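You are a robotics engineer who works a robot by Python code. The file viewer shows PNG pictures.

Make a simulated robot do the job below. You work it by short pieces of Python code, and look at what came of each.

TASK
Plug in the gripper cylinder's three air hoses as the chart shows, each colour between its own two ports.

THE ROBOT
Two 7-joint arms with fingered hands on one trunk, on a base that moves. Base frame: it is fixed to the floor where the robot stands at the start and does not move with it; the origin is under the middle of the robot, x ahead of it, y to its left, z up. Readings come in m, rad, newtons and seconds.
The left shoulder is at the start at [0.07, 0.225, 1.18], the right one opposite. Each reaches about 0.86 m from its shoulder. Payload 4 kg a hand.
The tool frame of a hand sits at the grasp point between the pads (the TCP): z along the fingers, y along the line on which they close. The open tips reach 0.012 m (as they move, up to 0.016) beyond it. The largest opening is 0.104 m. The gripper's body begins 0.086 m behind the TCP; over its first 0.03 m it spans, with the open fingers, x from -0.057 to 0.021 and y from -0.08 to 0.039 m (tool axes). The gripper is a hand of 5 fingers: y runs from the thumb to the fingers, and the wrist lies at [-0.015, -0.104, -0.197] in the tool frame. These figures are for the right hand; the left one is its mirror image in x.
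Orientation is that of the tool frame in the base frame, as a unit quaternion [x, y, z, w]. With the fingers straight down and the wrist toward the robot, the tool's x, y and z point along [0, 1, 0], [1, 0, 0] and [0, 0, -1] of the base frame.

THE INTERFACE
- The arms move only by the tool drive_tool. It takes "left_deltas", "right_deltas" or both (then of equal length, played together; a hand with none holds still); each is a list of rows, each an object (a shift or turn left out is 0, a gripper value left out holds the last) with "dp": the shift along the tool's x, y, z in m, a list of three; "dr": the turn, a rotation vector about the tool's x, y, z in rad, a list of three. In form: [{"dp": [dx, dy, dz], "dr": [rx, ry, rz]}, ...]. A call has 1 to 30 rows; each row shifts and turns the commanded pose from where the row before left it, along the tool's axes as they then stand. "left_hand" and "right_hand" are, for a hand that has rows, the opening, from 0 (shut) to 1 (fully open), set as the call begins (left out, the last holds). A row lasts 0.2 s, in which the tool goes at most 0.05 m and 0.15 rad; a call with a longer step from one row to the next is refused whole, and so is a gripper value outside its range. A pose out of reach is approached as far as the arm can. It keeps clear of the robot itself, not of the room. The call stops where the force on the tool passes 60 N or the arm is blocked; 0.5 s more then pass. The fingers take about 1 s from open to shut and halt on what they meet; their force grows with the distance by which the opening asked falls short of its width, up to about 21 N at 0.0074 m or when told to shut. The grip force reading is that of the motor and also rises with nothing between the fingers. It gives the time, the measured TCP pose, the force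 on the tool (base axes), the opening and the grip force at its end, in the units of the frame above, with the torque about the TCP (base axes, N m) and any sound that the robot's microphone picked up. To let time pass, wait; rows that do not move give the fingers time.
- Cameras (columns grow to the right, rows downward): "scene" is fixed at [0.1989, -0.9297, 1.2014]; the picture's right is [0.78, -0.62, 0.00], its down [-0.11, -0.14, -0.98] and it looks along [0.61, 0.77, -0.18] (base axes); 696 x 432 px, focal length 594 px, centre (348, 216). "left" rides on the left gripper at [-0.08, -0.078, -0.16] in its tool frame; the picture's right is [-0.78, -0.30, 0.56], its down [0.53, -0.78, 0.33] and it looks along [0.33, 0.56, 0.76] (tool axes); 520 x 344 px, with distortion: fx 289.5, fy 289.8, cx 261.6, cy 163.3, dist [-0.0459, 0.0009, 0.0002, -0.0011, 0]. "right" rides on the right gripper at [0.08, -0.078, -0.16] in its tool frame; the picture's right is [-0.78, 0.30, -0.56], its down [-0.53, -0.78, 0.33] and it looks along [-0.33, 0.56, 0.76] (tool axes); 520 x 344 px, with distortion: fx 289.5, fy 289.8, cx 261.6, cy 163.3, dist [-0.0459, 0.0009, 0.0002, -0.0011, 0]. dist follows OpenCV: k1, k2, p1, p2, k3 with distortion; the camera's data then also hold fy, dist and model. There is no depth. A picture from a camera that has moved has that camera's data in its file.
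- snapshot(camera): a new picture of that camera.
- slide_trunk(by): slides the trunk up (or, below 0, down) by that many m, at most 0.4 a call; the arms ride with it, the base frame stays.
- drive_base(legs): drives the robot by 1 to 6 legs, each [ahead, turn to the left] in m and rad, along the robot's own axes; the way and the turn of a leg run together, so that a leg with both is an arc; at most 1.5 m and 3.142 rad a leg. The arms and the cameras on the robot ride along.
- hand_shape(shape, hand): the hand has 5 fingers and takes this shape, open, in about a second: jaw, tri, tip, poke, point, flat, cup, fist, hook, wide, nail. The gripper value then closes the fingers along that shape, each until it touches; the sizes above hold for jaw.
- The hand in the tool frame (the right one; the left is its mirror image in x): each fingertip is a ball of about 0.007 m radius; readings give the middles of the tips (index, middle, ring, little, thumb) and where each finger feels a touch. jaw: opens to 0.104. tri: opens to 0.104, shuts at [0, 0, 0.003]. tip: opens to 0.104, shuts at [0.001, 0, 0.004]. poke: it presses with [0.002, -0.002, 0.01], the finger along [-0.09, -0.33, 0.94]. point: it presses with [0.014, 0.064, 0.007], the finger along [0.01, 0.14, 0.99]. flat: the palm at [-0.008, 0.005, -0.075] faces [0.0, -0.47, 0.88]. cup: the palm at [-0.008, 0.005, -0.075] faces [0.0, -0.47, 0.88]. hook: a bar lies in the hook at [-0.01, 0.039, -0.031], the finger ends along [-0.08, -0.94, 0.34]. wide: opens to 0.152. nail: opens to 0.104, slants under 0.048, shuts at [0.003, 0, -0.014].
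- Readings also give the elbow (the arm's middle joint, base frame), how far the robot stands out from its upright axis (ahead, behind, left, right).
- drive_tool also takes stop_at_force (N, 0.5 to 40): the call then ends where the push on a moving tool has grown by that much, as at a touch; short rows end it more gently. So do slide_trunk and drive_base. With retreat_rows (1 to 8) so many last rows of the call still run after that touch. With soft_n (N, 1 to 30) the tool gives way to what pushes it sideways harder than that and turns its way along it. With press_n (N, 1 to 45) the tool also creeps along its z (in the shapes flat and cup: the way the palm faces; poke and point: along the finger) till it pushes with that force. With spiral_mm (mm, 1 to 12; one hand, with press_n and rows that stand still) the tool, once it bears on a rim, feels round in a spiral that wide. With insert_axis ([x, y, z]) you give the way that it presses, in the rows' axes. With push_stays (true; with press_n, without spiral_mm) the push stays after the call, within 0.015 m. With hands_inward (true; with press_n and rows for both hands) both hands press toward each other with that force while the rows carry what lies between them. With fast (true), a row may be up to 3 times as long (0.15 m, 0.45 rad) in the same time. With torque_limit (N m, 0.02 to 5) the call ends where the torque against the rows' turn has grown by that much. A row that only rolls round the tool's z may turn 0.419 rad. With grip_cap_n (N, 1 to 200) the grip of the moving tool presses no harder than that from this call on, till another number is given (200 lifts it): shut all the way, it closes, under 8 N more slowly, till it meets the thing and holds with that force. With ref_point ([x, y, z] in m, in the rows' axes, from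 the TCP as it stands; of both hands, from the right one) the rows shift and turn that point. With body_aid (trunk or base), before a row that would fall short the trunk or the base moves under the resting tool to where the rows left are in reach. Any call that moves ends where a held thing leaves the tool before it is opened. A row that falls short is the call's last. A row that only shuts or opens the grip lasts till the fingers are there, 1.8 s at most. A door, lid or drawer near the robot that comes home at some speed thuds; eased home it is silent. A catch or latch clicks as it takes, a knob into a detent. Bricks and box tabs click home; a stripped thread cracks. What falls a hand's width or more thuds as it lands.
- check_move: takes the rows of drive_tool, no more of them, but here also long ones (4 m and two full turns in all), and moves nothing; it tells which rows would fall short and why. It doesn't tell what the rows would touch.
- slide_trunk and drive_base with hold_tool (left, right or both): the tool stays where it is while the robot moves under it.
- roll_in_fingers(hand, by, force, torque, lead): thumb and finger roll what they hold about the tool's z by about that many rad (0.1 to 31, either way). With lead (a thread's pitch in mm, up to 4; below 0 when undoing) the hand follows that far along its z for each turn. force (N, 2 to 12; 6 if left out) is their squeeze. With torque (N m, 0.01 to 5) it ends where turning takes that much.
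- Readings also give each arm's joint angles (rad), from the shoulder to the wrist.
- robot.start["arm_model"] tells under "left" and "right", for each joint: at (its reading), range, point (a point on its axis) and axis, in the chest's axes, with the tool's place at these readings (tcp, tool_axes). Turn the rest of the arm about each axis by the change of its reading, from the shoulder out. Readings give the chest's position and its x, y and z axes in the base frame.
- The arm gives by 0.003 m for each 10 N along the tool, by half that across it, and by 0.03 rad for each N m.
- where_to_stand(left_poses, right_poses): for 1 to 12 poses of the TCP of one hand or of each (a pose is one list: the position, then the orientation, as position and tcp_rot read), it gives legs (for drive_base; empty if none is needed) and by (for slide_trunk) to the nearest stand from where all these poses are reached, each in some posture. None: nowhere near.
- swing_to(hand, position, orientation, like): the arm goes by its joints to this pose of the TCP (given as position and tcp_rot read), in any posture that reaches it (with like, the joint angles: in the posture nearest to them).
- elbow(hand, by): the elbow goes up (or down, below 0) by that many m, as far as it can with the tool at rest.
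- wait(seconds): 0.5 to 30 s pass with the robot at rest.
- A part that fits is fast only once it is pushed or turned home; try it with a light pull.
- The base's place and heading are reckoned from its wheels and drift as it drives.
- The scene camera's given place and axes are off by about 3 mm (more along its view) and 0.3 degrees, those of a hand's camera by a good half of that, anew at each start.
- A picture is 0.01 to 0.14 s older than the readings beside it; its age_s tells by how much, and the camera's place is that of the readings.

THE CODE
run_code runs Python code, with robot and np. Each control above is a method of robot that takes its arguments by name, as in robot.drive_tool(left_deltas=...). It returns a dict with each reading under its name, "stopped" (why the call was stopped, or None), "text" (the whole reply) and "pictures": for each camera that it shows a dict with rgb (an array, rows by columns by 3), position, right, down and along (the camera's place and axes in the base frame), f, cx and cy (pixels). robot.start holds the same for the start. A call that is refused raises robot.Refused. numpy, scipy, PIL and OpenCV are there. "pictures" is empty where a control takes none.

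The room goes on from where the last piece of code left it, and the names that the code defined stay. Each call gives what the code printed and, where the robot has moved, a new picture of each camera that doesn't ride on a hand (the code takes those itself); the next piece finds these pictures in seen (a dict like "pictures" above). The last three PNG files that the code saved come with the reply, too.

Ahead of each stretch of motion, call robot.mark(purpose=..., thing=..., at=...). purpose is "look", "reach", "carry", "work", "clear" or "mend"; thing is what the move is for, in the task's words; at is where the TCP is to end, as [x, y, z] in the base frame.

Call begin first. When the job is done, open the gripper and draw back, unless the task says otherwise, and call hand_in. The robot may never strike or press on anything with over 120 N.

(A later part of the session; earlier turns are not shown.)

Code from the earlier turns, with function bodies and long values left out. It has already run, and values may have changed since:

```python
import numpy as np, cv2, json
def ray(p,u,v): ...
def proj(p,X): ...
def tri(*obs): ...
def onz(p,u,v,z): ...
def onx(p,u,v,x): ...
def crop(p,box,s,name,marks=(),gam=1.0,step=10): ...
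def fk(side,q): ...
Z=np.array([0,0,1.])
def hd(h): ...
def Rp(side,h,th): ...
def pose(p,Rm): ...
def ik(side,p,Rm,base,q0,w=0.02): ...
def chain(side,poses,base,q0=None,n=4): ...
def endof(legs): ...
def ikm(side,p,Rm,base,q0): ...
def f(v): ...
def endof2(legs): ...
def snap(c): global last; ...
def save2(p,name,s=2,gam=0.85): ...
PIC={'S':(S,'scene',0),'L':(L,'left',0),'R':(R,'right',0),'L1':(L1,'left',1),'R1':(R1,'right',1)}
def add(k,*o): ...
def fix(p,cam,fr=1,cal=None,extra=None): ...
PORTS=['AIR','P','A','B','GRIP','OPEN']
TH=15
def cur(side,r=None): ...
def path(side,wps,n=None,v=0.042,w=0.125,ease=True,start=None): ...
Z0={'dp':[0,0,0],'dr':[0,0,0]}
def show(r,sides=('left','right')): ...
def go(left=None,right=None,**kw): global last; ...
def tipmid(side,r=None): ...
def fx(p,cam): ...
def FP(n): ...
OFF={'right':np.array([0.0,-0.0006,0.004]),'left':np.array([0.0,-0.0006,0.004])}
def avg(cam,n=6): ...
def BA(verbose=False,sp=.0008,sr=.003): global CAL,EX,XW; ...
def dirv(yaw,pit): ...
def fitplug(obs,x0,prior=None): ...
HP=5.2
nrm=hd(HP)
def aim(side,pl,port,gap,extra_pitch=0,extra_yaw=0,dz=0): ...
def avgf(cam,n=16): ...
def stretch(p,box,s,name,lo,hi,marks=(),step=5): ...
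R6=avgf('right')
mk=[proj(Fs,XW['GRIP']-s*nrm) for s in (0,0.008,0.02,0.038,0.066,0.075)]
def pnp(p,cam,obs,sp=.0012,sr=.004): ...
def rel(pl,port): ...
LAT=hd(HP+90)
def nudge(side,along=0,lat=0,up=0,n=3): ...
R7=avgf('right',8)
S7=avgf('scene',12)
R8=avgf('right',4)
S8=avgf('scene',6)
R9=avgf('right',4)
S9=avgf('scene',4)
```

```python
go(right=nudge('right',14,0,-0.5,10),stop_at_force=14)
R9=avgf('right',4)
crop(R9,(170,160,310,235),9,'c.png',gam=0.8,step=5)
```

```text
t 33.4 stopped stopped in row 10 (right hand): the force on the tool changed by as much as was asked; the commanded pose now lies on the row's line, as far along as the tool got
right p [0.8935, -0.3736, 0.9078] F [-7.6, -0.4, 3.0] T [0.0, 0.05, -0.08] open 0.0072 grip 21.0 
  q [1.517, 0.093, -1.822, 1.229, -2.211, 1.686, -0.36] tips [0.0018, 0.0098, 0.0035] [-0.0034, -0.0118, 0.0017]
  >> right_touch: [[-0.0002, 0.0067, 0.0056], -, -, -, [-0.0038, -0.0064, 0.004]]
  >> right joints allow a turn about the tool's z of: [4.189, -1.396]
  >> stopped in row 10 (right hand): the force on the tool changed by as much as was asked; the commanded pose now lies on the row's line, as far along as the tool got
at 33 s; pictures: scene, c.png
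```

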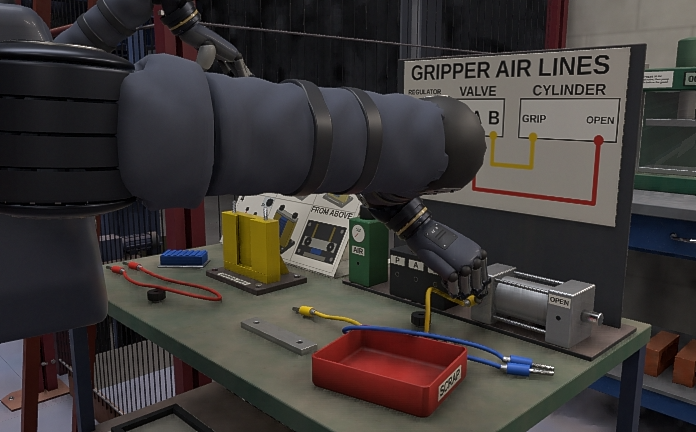

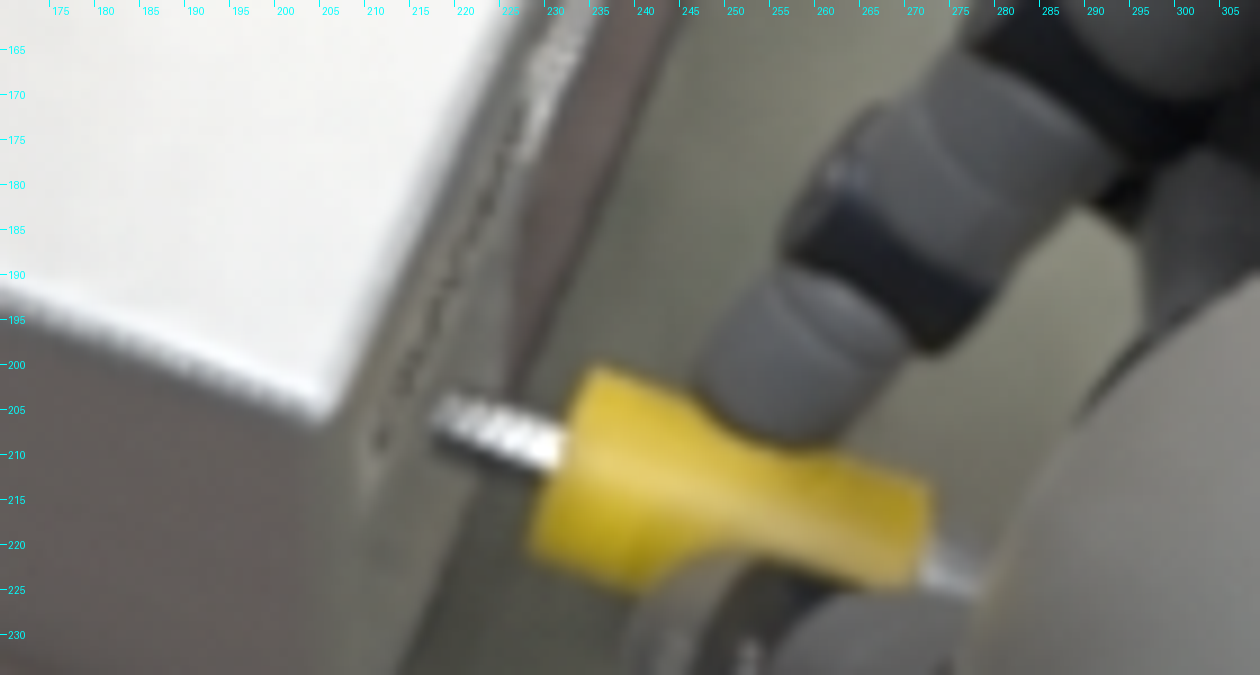

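```python
go(right=nudge('right',-10,0,-0.8,8),stop_at_force=12)
R10=avgf('right',4)
crop(R10,(170,160,310,235),9,'c.png',gam=0.8,step=5)
```

```text
t 35.2 stopped None
right p [0.8907, -0.3755, 0.9077] F [6.8, 0.7, 5.8] T [-0.01, -0.04, -0.07] open 0.0073 grip 20.3 
  q [1.518, 0.11, -1.827, 1.278, -2.229, 1.688, -0.326] tips [0.0009, 0.0092, 0.0037] [-0.0014, -0.0112, 0.0022]
  >> right_touch: [[0.0005, 0.0058, 0.0052], -, -, -, [-0.0019, -0.0066, 0.0036]]
  >> right joints allow a turn about the tool's z of: [4.189, -1.396]
at 35 s; pictures: scene, c.png
```

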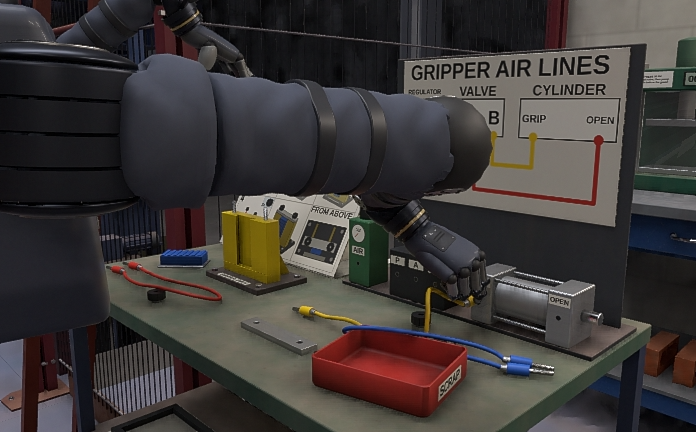

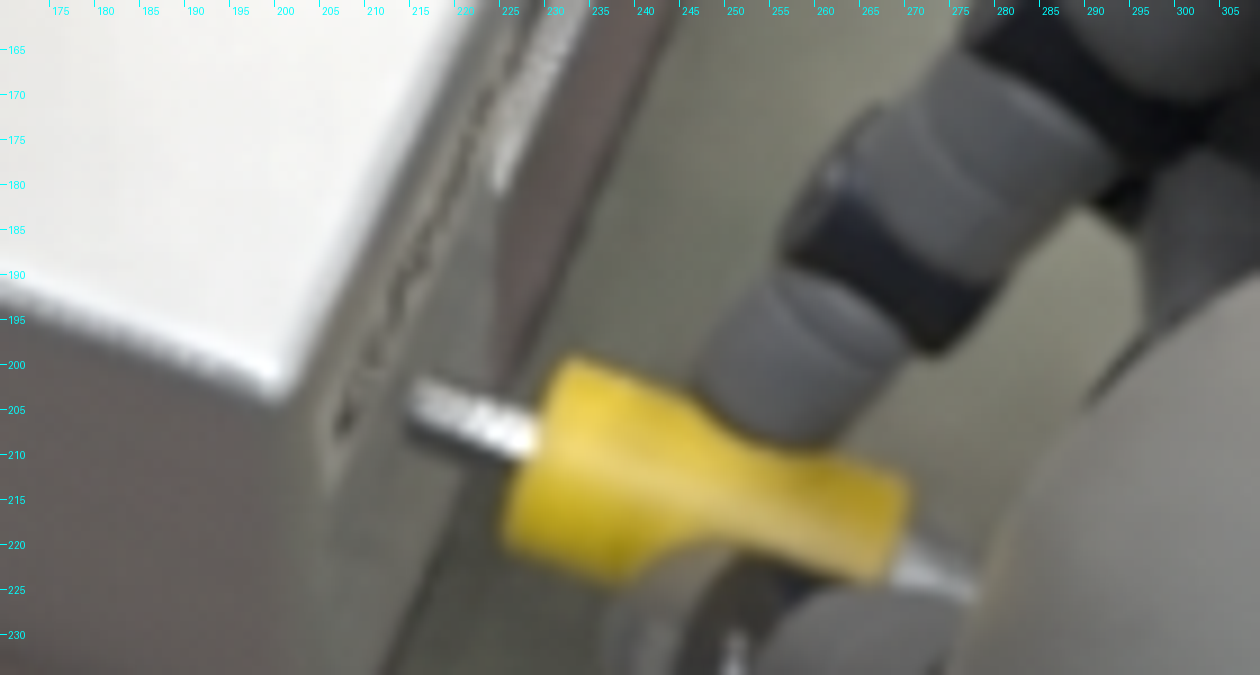

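```python
go(right=nudge('right',0,0,2.0,2)+[Z0]*3)
R11=avgf('right',4)
crop(R11,(170,160,310,235),9,'c.png',gam=0.8,step=5)
```

```text
t 36.4 stopped None
right p [0.8904, -0.3754, 0.908] F [9.2, 0.5, 2.5] T [-0.02, -0.08, -0.02] open 0.0073 grip 21.7 
  q [1.52, 0.11, -1.826, 1.279, -2.227, 1.689, -0.326] tips [0.0009, 0.0092, 0.0037] [-0.0014, -0.0112, 0.0022]
  >> left_mean force: [-0.14, -0.08, 0.32]
  >> right_mean force: [8.49, 0.88, 2.54]
  >> right_touch: [[-0.0002, 0.0059, 0.0049], -, -, -, [-0.0021, -0.0077, 0.0044]]
  >> right joints allow a turn about the tool's z of: [4.189, -1.396]
at 36 s; pictures: scene, c.png
```

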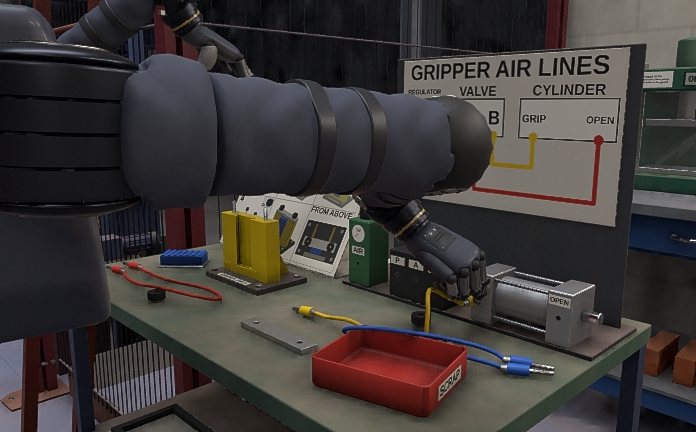

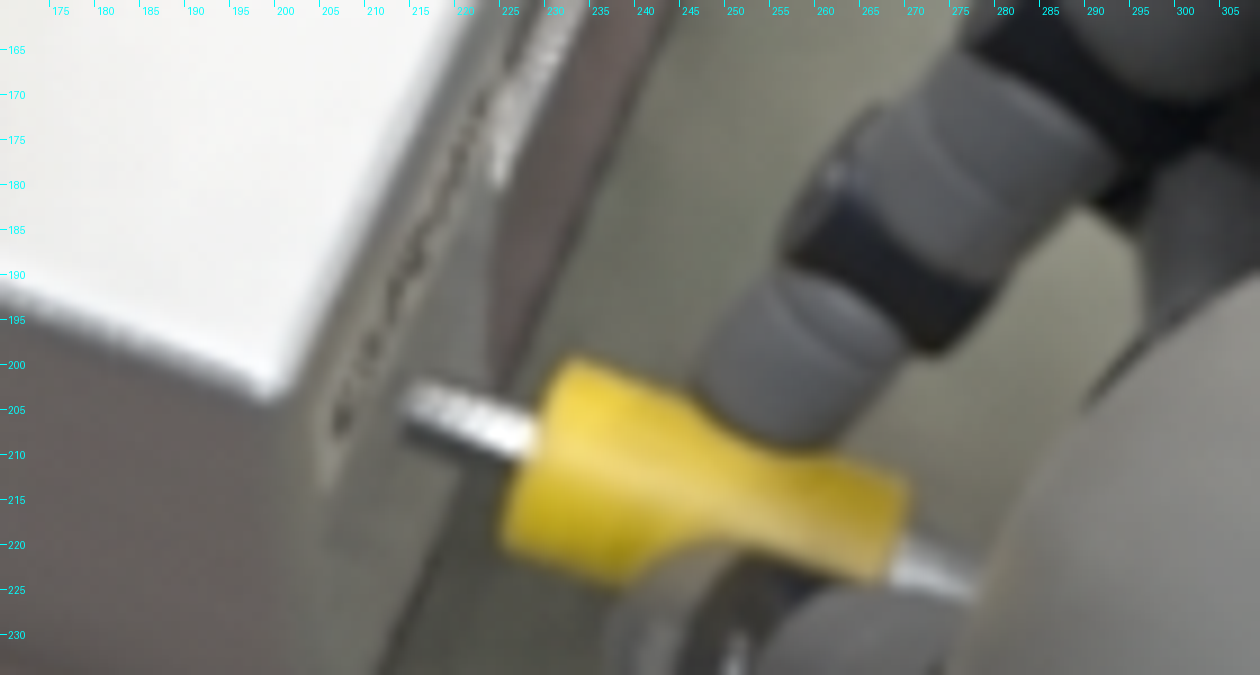

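```python
L3=avgf('left',3);S10=avgf('scene',3);save2(R11,'c.png')
crop(L3,(420,130,520,240),9,'a.png',step=10);crop(S10,(280,290,370,345),12,'b.png',step=5)
```

```text
at 36 s; pictures: c.png, a.png, b.png
```

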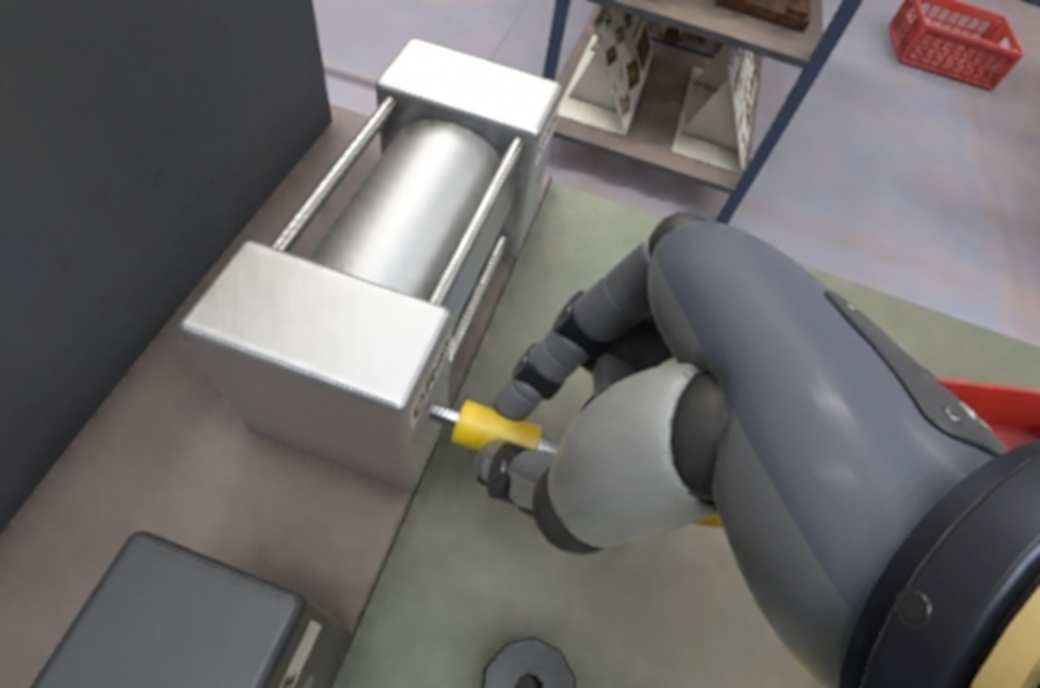

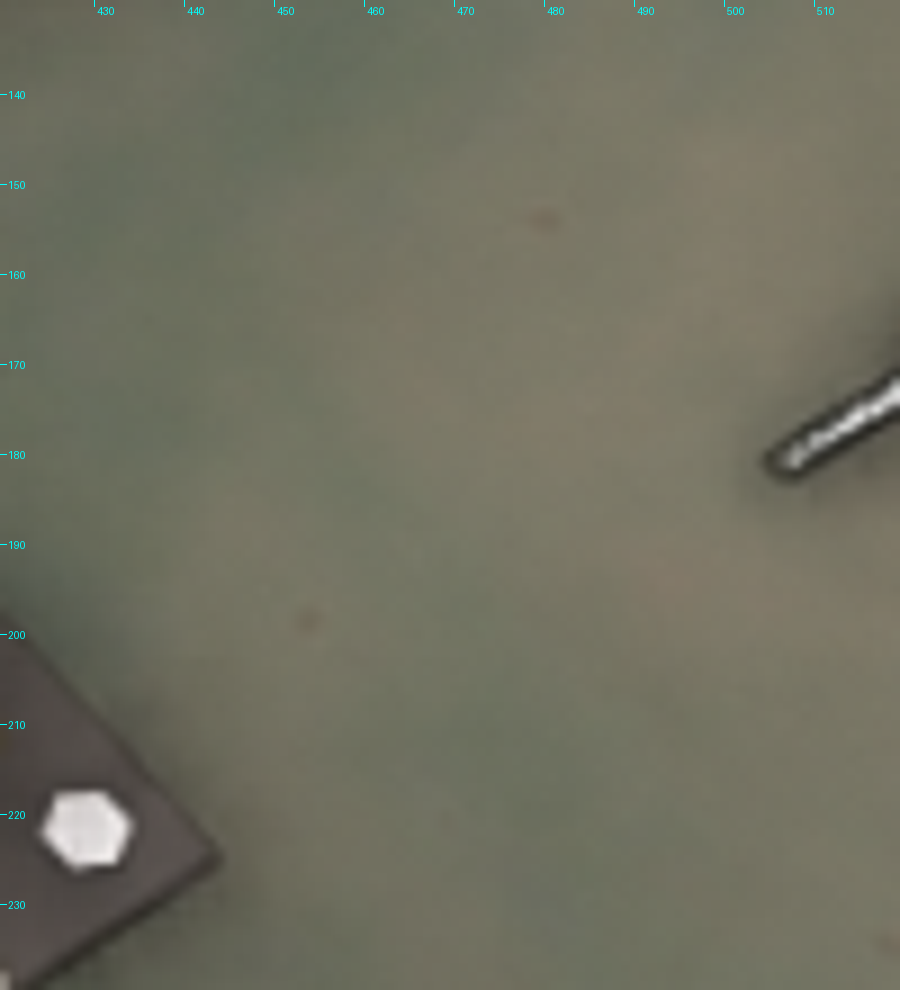

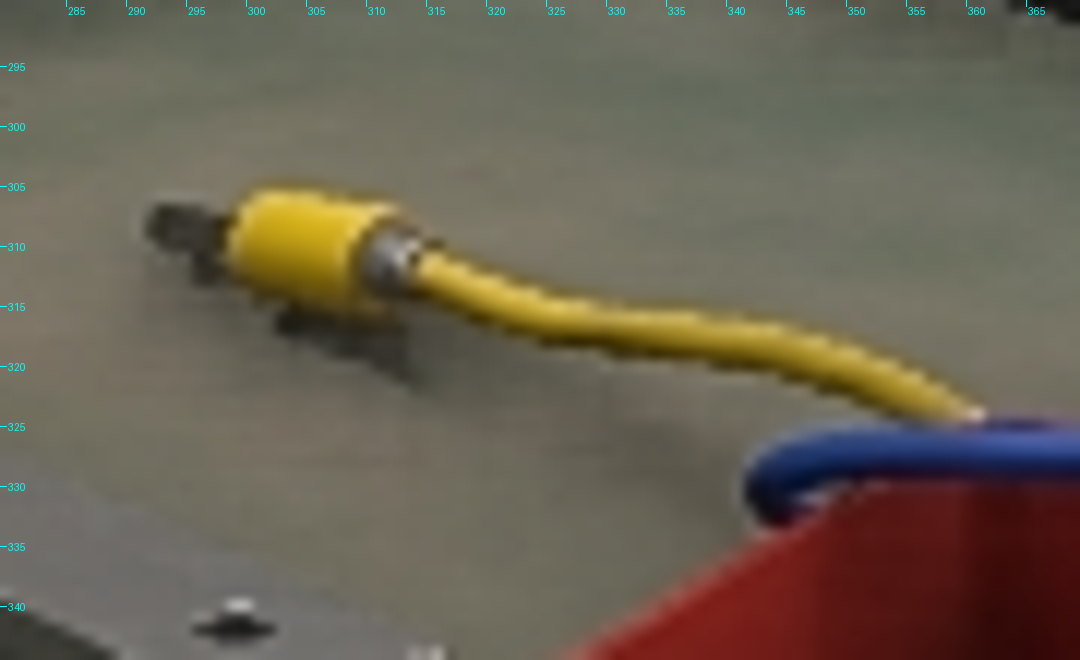

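```python
Fl=fix(L3,'left',extra=EX['L2']);Fs=FP('S')
pl2=fitplug([(Fl,0,504.5,181.6,.5,.3),(Fl,.022,519,173.5,3,.3),(Fs,0,291.7,307.8,.7,.4),(Fs,.03,301,309.7,1.5,.4),(Fs,.058,310.7,311,1,.4),(Fs,.067,314,311.2,1,.4)],[0.71,-0.13,0.855,92,-8])
g2=pl2[:3]-0.048*dirv(*pl2[3:]);print(g2)
robot.mark(purpose='clear',thing='yellow hose plug in GRIP',at=[0.87,-0.37,0.96])
go(right=nudge('right',2.5,0,0.5,1)+[Z0],right_hand=0.27)
p,Rm=cur('right')
robot.mark(purpose='reach',thing='second yellow hose plug',at=list(map(float,g2)))
Ry2=Rp('right',pl2[3],TH)
rows=path('right',[(p+[-0.006,0,0.04],Rm),([0.82,-0.31,0.985],Rp('right',40,20)),(g2+[0,0,0.06],Ry2)],v=0.03)
print(robot.check_move(right_deltas=rows)['text'])
go(right=rows)
R12=avgf('right',3);S12=avgf('scene',3);save2(R12,'a.png');crop(S12,(270,260,570,400),4,'b.png',gam=0.8)
```

```text
tip [ 0.7309 -0.1205  0.8525] yaw 88.4 pitch -11.3 res [-0.   0.6 -0.4 -0.7 -0.3  0.4 -0.1 -0.7  0.4 -0.2  0.6  0.6]
[ 0.7297 -0.1676  0.8618]
t 37.3 stopped None
right p [0.8891, -0.3737, 0.906] F [-0.6, -0.5, 0.1] T [0.0, 0.01, -0.01] open 0.0212 grip 0.1 
  q [1.518, 0.108, -1.827, 1.272, -2.222, 1.689, -0.332] tips [0.0001, 0.0173, 0.0037] [-0.0017, -0.0188, 0.0023]
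  >> right joints allow a turn about the tool's z of: [4.189, -1.396]
every row is in reach
right fingertips at the last pose, as now bent (base frame): [[0.75, -0.168, 0.92], [0.728, -0.192, 0.976], [0.724, -0.209, 0.979], [0.723, -0.222, 0.98], [0.711, -0.169, 0.92]]
t 41.0 stopped None
right p [0.7308, -0.1679, 0.9224] F [0.6, 0.3, 1.7] T [0.04, 0.02, -0.01] open 0.0315 grip 0.1 
  q [1.632, 0.065, -1.841, 1.773, -2.283, 1.222, -1.14] tips [-0.0005, 0.0225, 0.0031] [0.0004, -0.0224, 0.0026]
  >> right joints allow a turn about the tool's z of: [1.92, -2.618]
at 41 s; pictures: scene, a.png, b.png
```

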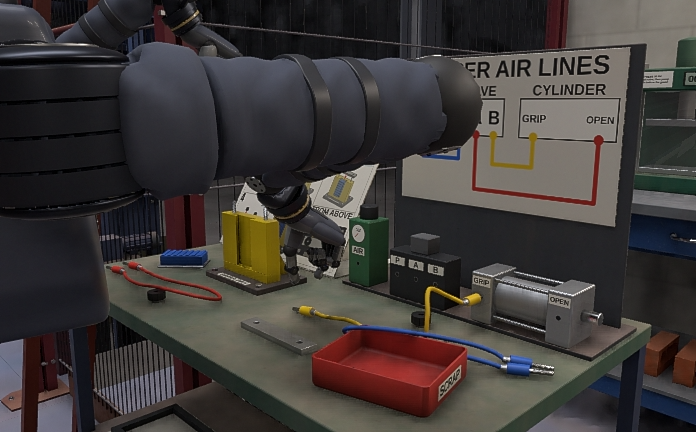

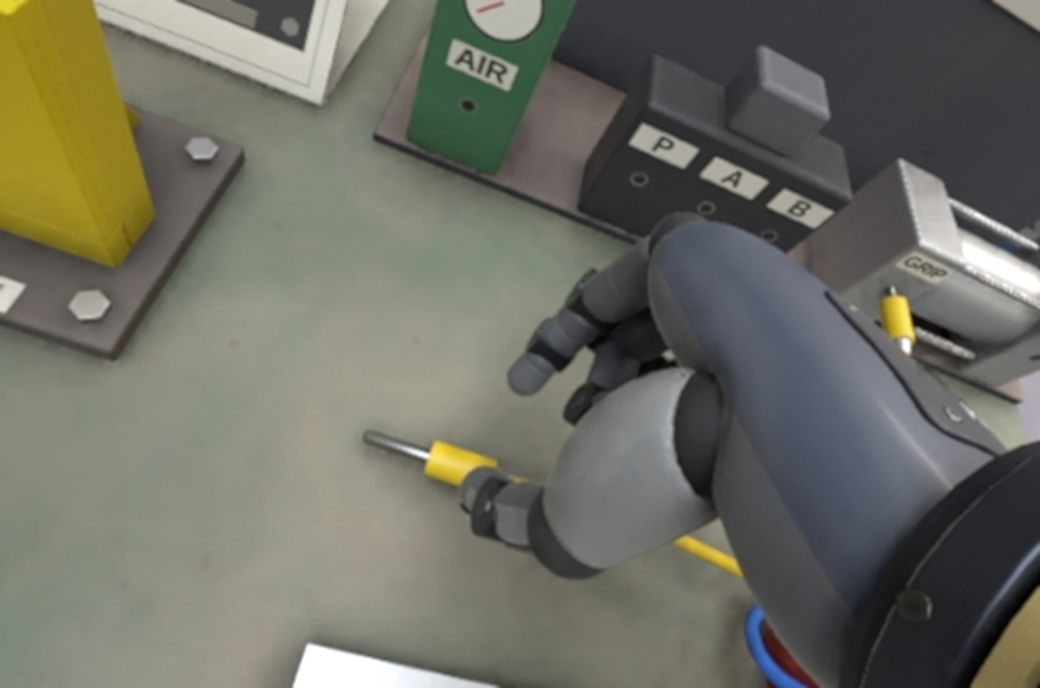

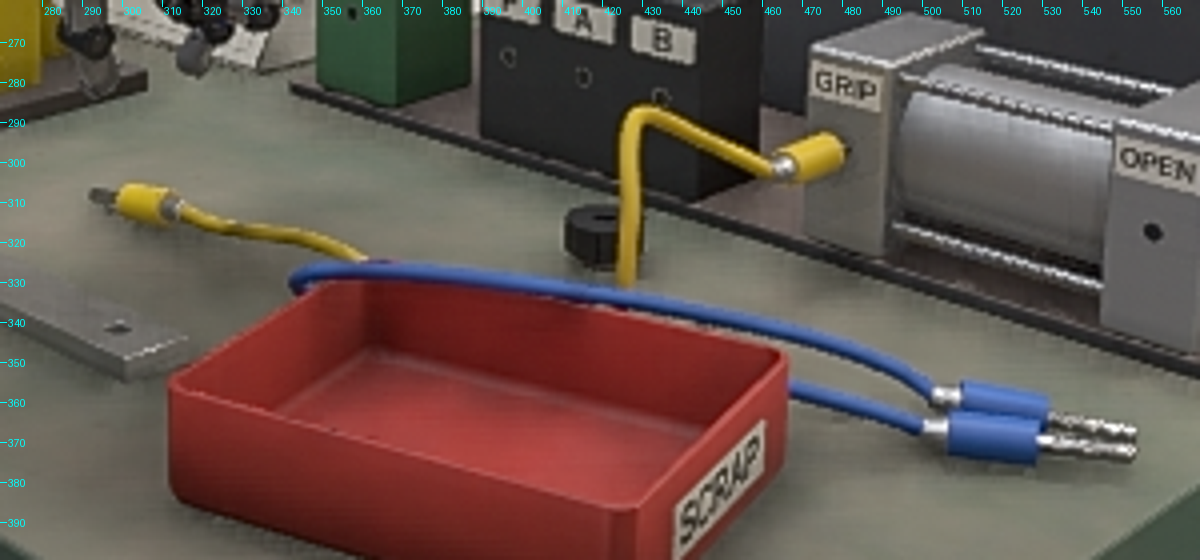

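```python
F=fx(R12,'right');mk=[proj(F,XW[k]) for k in ('AIR','P','A','B','jawbolt')];print(np.array(mk))
crop(R12,(170,200,270,260),12,'a.png',step=5,marks=[proj(F,pl2[:3]-s*dirv(*pl2[3:])) for s in (0,.03,.058)])
crop(R12,(220,40,400,130),7,'b.png',gam=0.7,marks=mk)
```

```text
[[232.7329  53.8795]
 [318.3242  90.3344]
 [351.6518 104.9905]
 [383.1109 118.8146]
 [ 99.8309  75.9798]]
at 41 s; pictures: a.png, b.png
```

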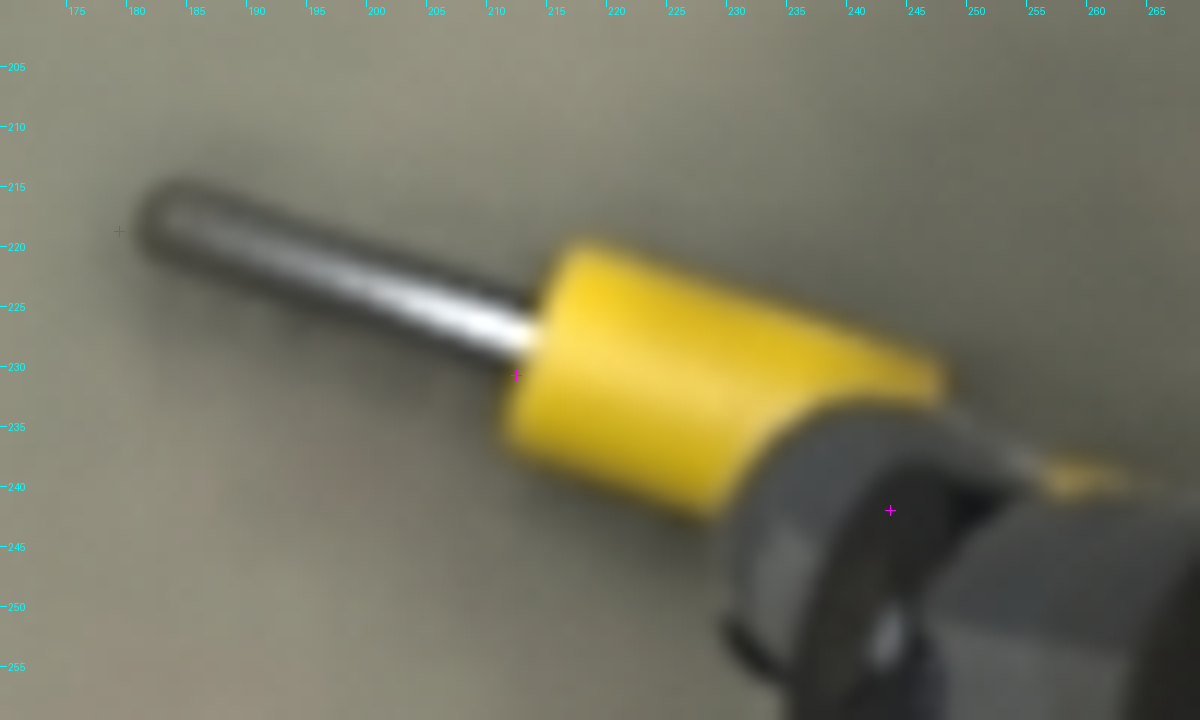

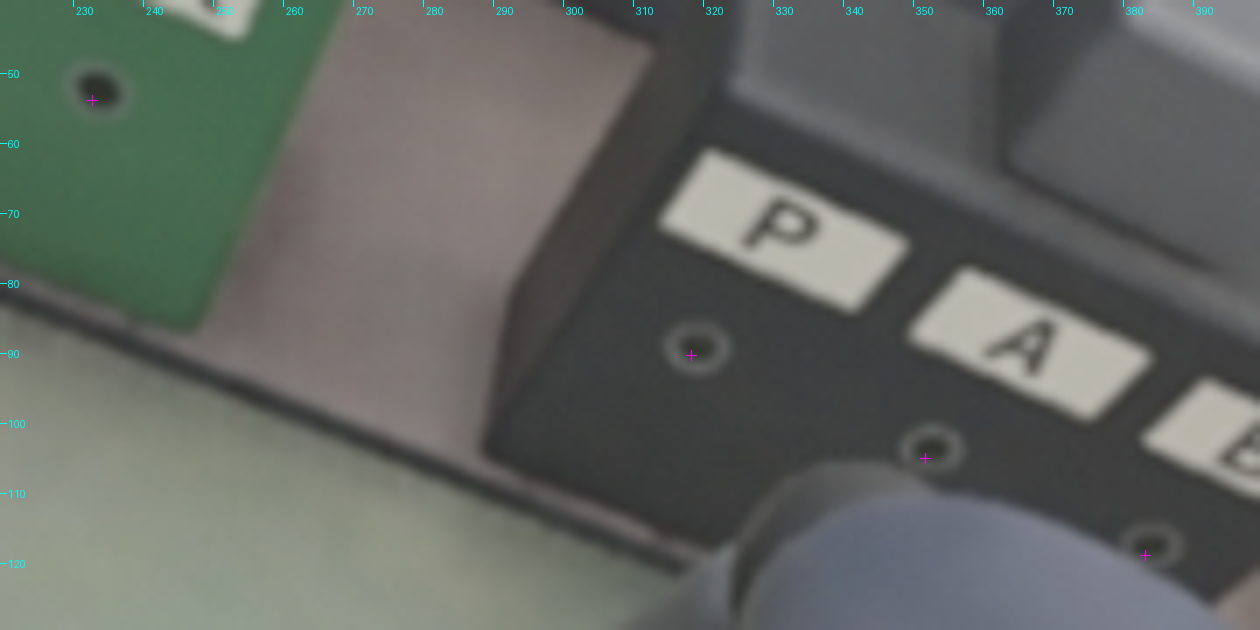

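```python
PIC['R12']=(R12,'right',1);PIC['R6']=(R6,'right',1)
add('AIR',('R12',233.6,52.4));add('P',('R12',319.1,89.3));add('A',('R12',352.6,103.7));add('B',('R12',384.1,117.5),('R6',99.2,323.8));add('jawbolt',('R12',100.3,74.3))
add('GRIP',('R6',175.2,186.6));add('nut1',('R6',220.9,326.2));add('cylc1',('R6',150.8,181.3));add('plateR',('R6',251,76.3))
BA();Fs=FP('S');Fr=FP('R12');print(EX['R12'])
def AX(F): return np.column_stack([F['right'],F['down'],F['along']])
def truehand(side,pic,F):
    F0=fix(pic,side);Q=AX(F)@AX(F0).T;p,Rm=cur(side)
    return F['position']+Q@(p-F0['position']),Q@Rm
pl2=fitplug([(Fr,0,180.8,217.2,.5,.3),(Fr,.03,214.3,228.1,.7,.3),(Fr,.058,245.8,238.5,1.5,1),(Fs,0,291.7,307.8,.7,.4),(Fs,.03,301,309.7,1.5,.4),(Fs,.058,310.7,311,1,.4),(Fs,.067,314,311.2,1,.4)],pl2)
H=truehand('right',R12,Fr);print(H[0],cur('right')[0])
g2=pl2[:3]-0.0495*dirv(*pl2[3:]);print(g2)
OFF['right']=np.array([0.001,-0.0007,0.004])
Ry2=Rp('right',pl2[3],11);t2=g2-Ry2@OFF['right']+[0,0,-0.0005];print(t2)
```

```text
face heading 5.1806368336010475 {'left': array([ 0.0004,  0.0015,  0.0015, -0.0008,  0.0003, -0.0009]), 'right': array([ 0.0005,  0.0006, -0.0029, -0.0024, -0.0001,  0.0009]), 'scene': array([ 0.001 ,  0.0027,  0.0053, -0.0036,  0.0019, -0.0001]), 'se2': array([ 0.0037, -0.0043, -0.0045])}
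AIR [ 0.8931 -0.1002  0.9002]
P [ 0.9021 -0.1978  0.9001]
A [ 0.9059 -0.2396  0.9001]
B [ 0.9096 -0.2814  0.9002]
GRIP [ 0.9176 -0.3698  0.9001]
OPEN [ 0.9291 -0.4972  0.9002]
[-0.0002  0.0003  0.0001 -0.0013 -0.0007 -0.0003]
tip [ 0.7315 -0.121   0.8531] yaw 90.2 pitch -10.8 res [ 0.3 -0.1  0.2  0.5  0.2  0.1 -0.7  0.4 -0.6 -0.9 -0.9 -0.4 -0.8  0.3]
[ 0.7303 -0.1678  0.922 ] [ 0.7308 -0.1679  0.9224]
[ 0.7317 -0.1696  0.8623]
[ 0.7324 -0.1714  0.8656]
at 41 s; pictures: none, as the robot has not moved
```

```python
go(right=path('right',[(t2+[0,0,0.02],Ry2),(t2,Ry2)],v=0.016,start=H))
R13=avgf('right',2)
go(right=[Z0],right_hand=0.0)
R14=avgf('right',3);S14=avgf('scene',3)
crop(R13,(170,160,310,260),7,'a.png');crop(R14,(170,160,310,260),7,'b.png');crop(S14,(280,280,370,335),12,'c.png',step=5)
```

```text
t 42.6 stopped None
right p [0.7327, -0.1711, 0.8669] F [0.2, 0.0, 0.4] T [0.03, -0.03, 0.0] open 0.0315 grip 0.0 
  q [1.555, 0.024, -1.934, 1.703, -2.365, 1.182, -1.157] tips [-0.0005, 0.0225, 0.0031] [0.0004, -0.0224, 0.0026]
  >> right joints allow a turn about the tool's z of: [1.571, -2.269]
t 44.1 stopped None
right p [0.7326, -0.1712, 0.8673] F [0.6, -0.3, 0.0] T [0.01, -0.02, 0.03] open 0.0123 grip 21.1 
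  q [1.555, 0.024, -1.932, 1.703, -2.365, 1.182, -1.157] tips [0.0008, 0.0092, 0.0033] [-0.0006, -0.0124, 0.0018]
  >> left_mean force: [0.0, -0.08, 0.06]
  >> right_mean force: [-0.04, -0.18, -0.01]
  >> right_touch: [[0.0, 0.0057, 0.0047], -, -, -, [-0.0005, -0.0072, 0.0045]]
  >> right joints allow a turn about the tool's z of: [1.571, -2.269]
at 44 s; pictures: scene, a.png, b.png, c.png
```

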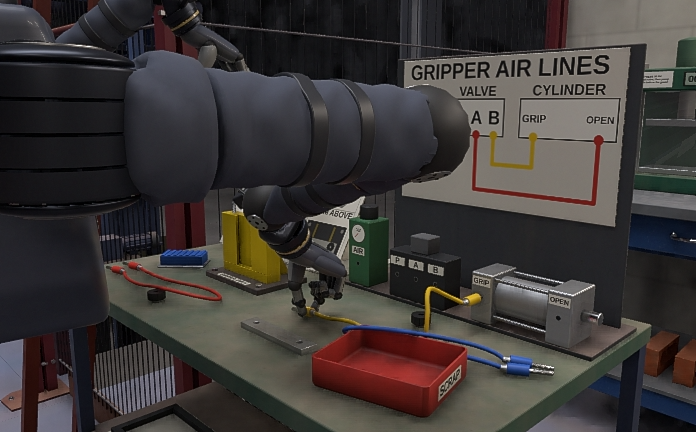

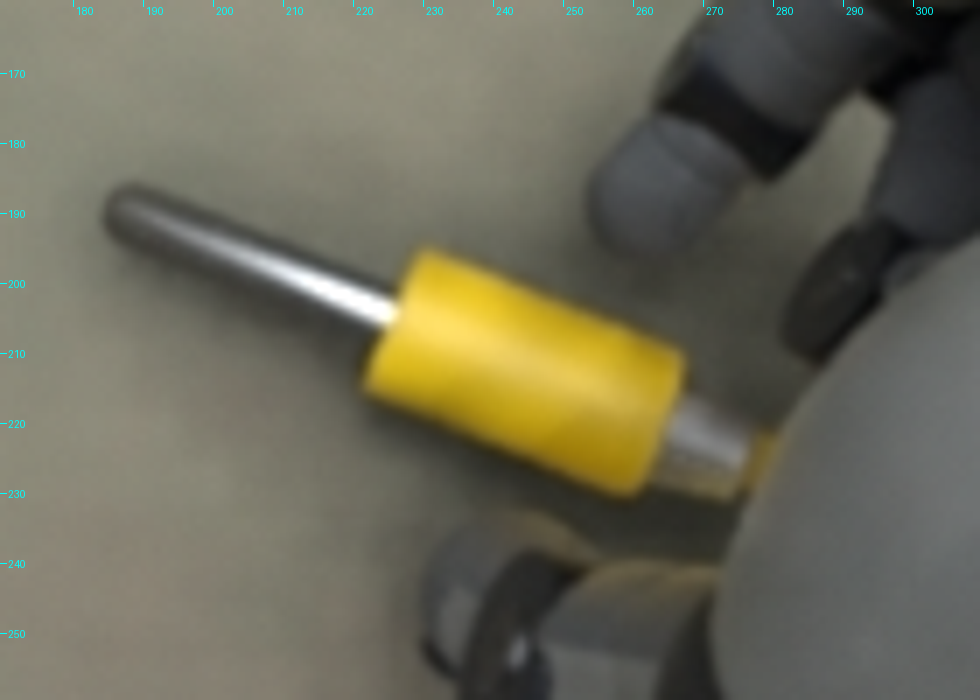

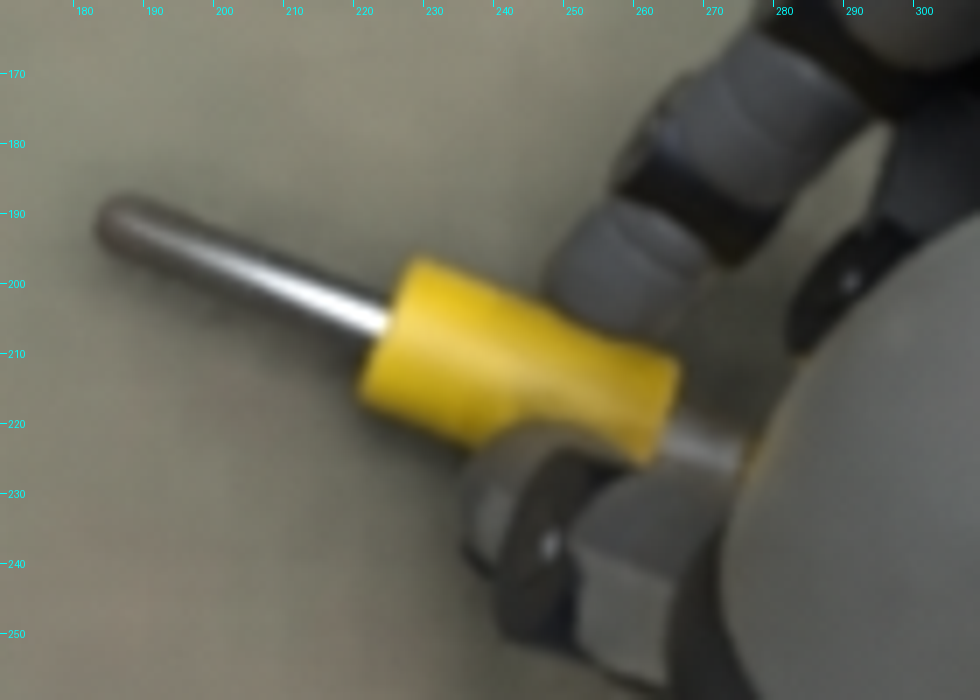

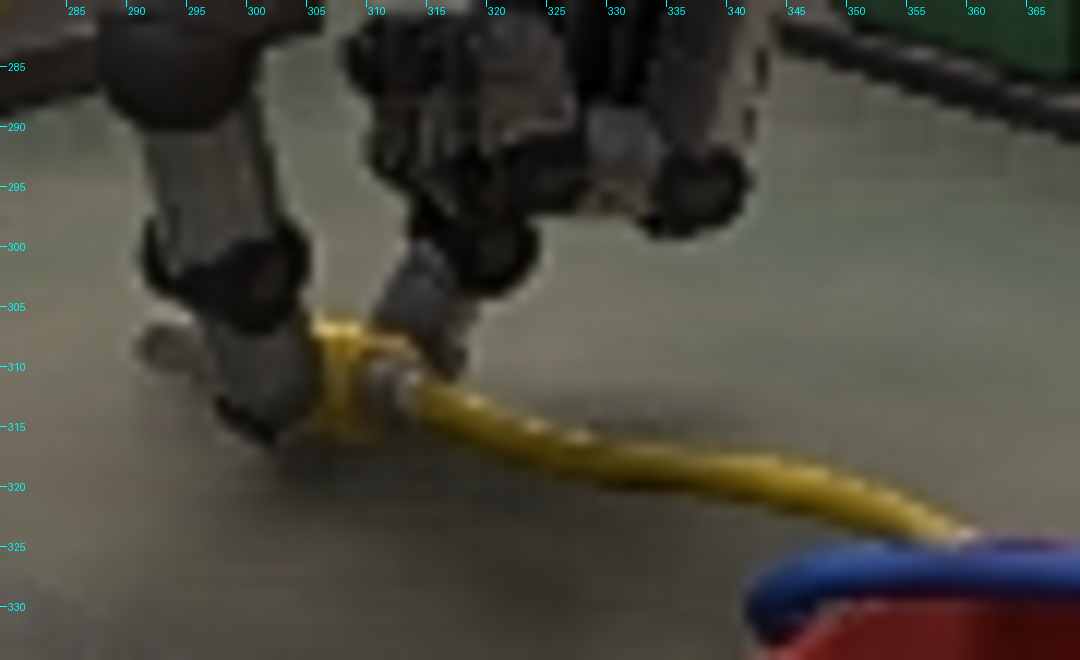

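```python
robot.mark(purpose='carry',thing='second yellow hose plug to B',at=list(map(float,XW['B']-nrm*0.03)))
p,Rm=cur('right');Rins=Rp('right',HP,22)
pre=XW['B']-nrm*(0.0495+0.02)-Rins@OFF['right']+[0,0,0.001]
rows=path('right',[(p+[0.004,0,0.02],Rp('right',86,13)),([0.795,-0.205,0.91],Rp('right',48,18)),(pre,Rins)],v=0.018,w=0.1)
go(right=rows)
def look(side,port,box=(130,150,290,245)):
    h=avgf(side,4);s=avgf('scene',8);F=fx(h,side)
    crop(h,(0,0,520,344),2,'a.png',step=50,gam=0.8,marks=[proj(F,XW[k]) for k in PORTS])
    crop(h,box,8,'b.png',gam=0.65,step=5,marks=[proj(F,XW[port])])
    c=proj(Fs,XW[port]).astype(int)
    crop(s,(c[0]-42,c[1]-14,c[0]+10,c[1]+22),24,'c.png',gam=0.6,step=5,marks=[proj(Fs,XW[port]-d*nrm) for d in (0.02,0.05,0.078)])
    print({k:np.round(proj(F,XW[k]),1) for k in PORTS});return h,s
R15,S15=look('right','B')
```

```text
t 45.4 stopped stopped in row 5 (right hand): the held thing left the tool; the commanded pose is now the measured one
right p [0.7417, -0.1726, 0.893] F [-0.4, 0.6, 0.3] T [-0.01, 0.0, 0.0] open 0.0001 grip 6.2 
  q [1.576, 0.019, -1.88, 1.705, -2.325, 1.276, -1.058] tips [0.0013, 0.0068, 0.0031] [-0.0007, -0.0071, 0.0027]
  >> right joints allow a turn about the tool's z of: [1.571, -2.443]
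  >> stopped in row 5 (right hand): the held thing left the tool; the commanded pose is now the measured one
{'AIR': array([216.5,  25.1]), 'P': array([315. ,  63.1]), 'A': array([351.6,  77.7]), 'B': array([385.2,  91.2]), 'GRIP': array([447.2, 116.7]), 'OPEN': array([518.7, 147. ])}
at 45 s; pictures: scene, a.png, b.png, c.png
```

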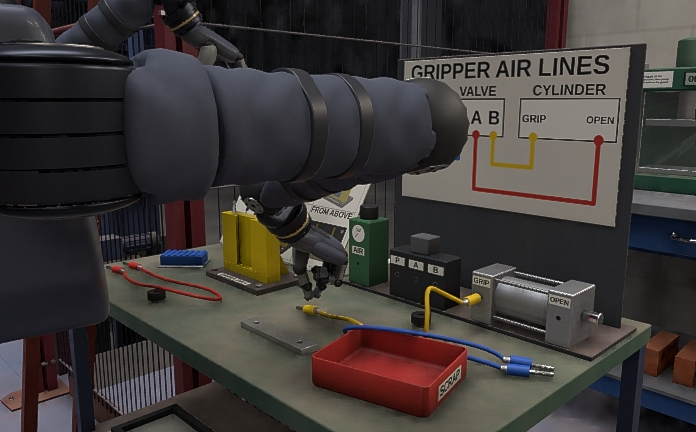

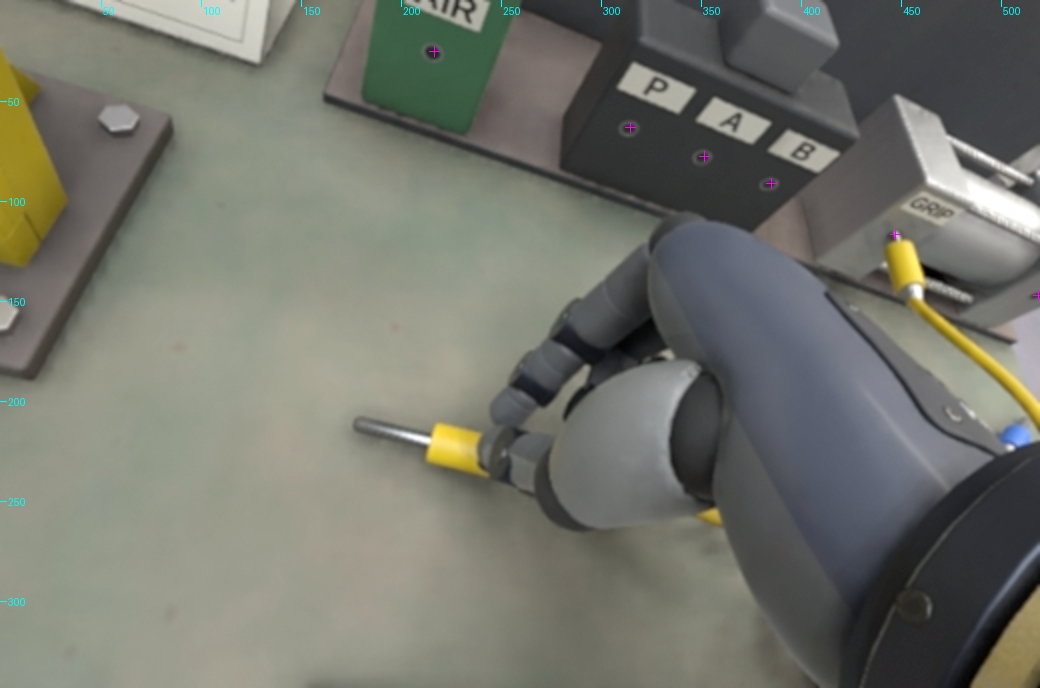

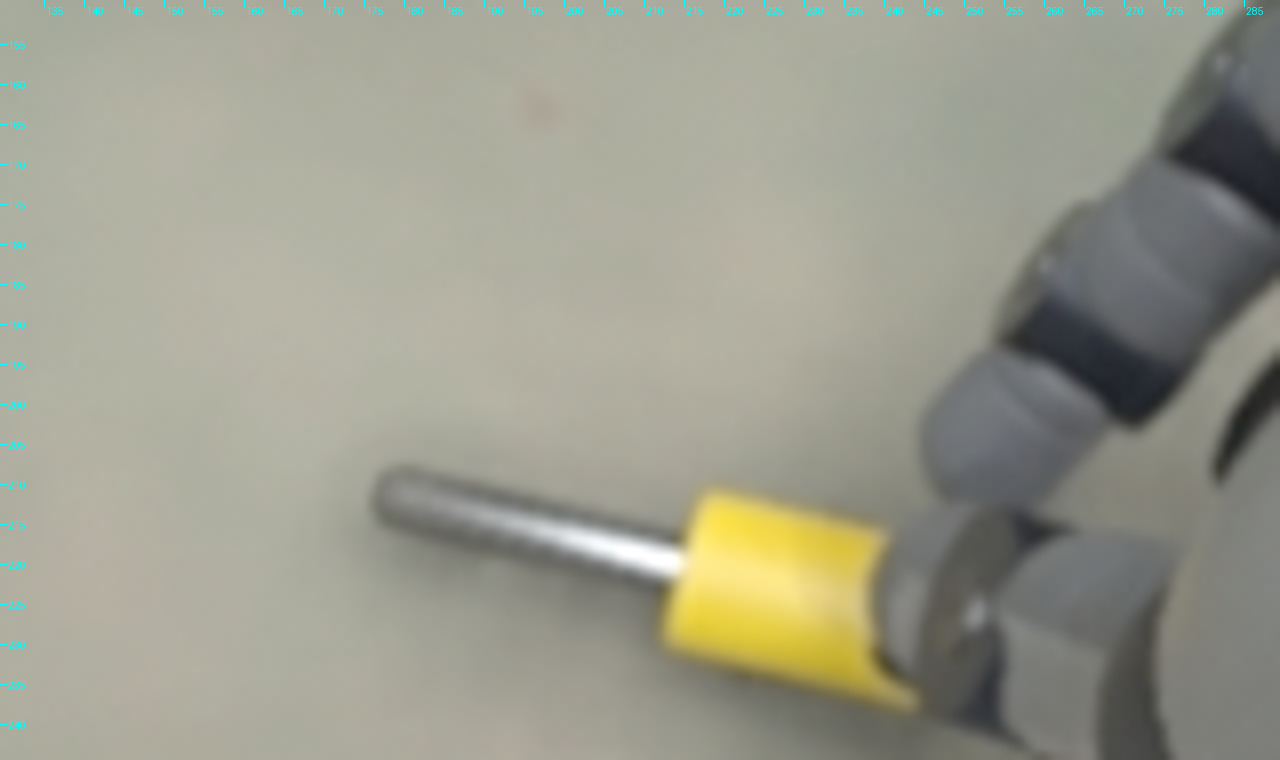

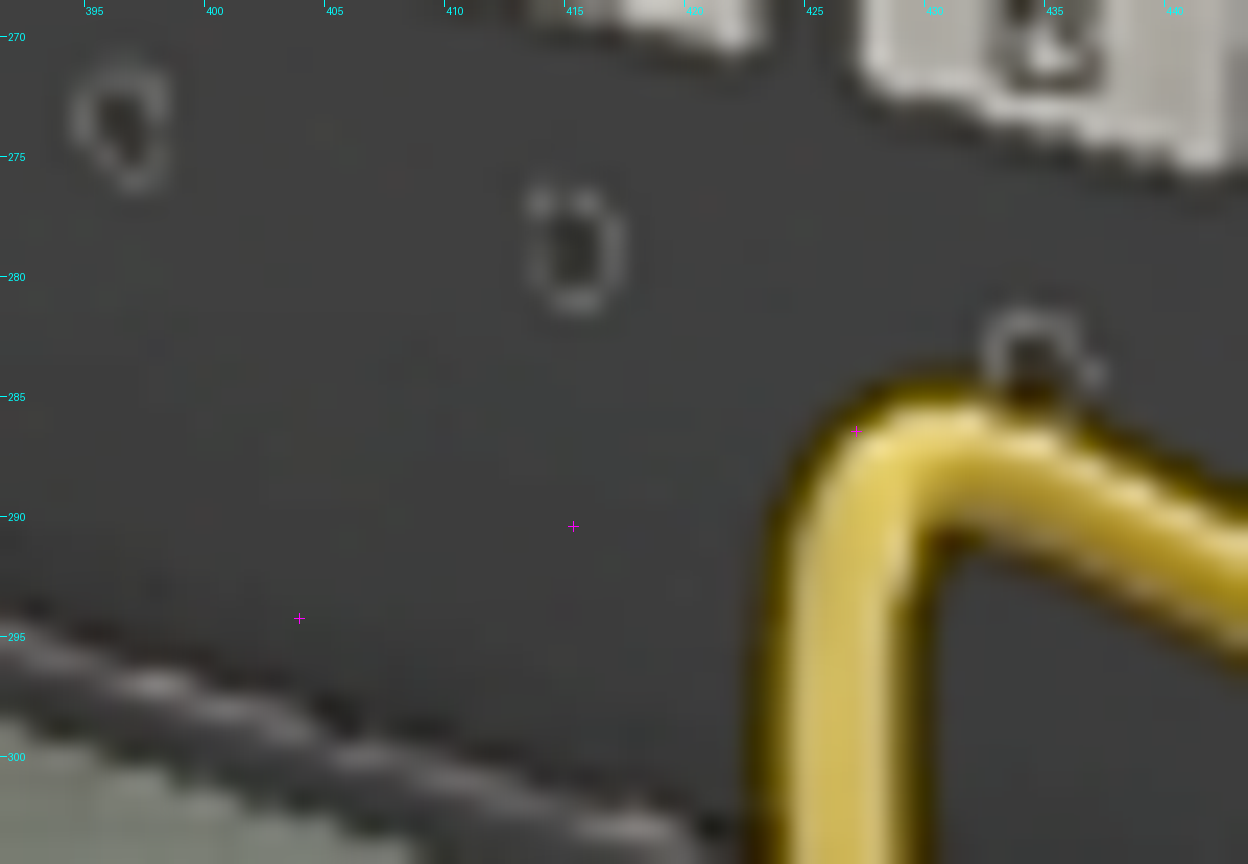

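```python
crop(S15,(280,285,370,335),13,'a.png',step=5)
crop(R15,(205,10,400,105),7,'b.png',gam=0.7)
```

```text
at 45 s; pictures: a.png, b.png
```

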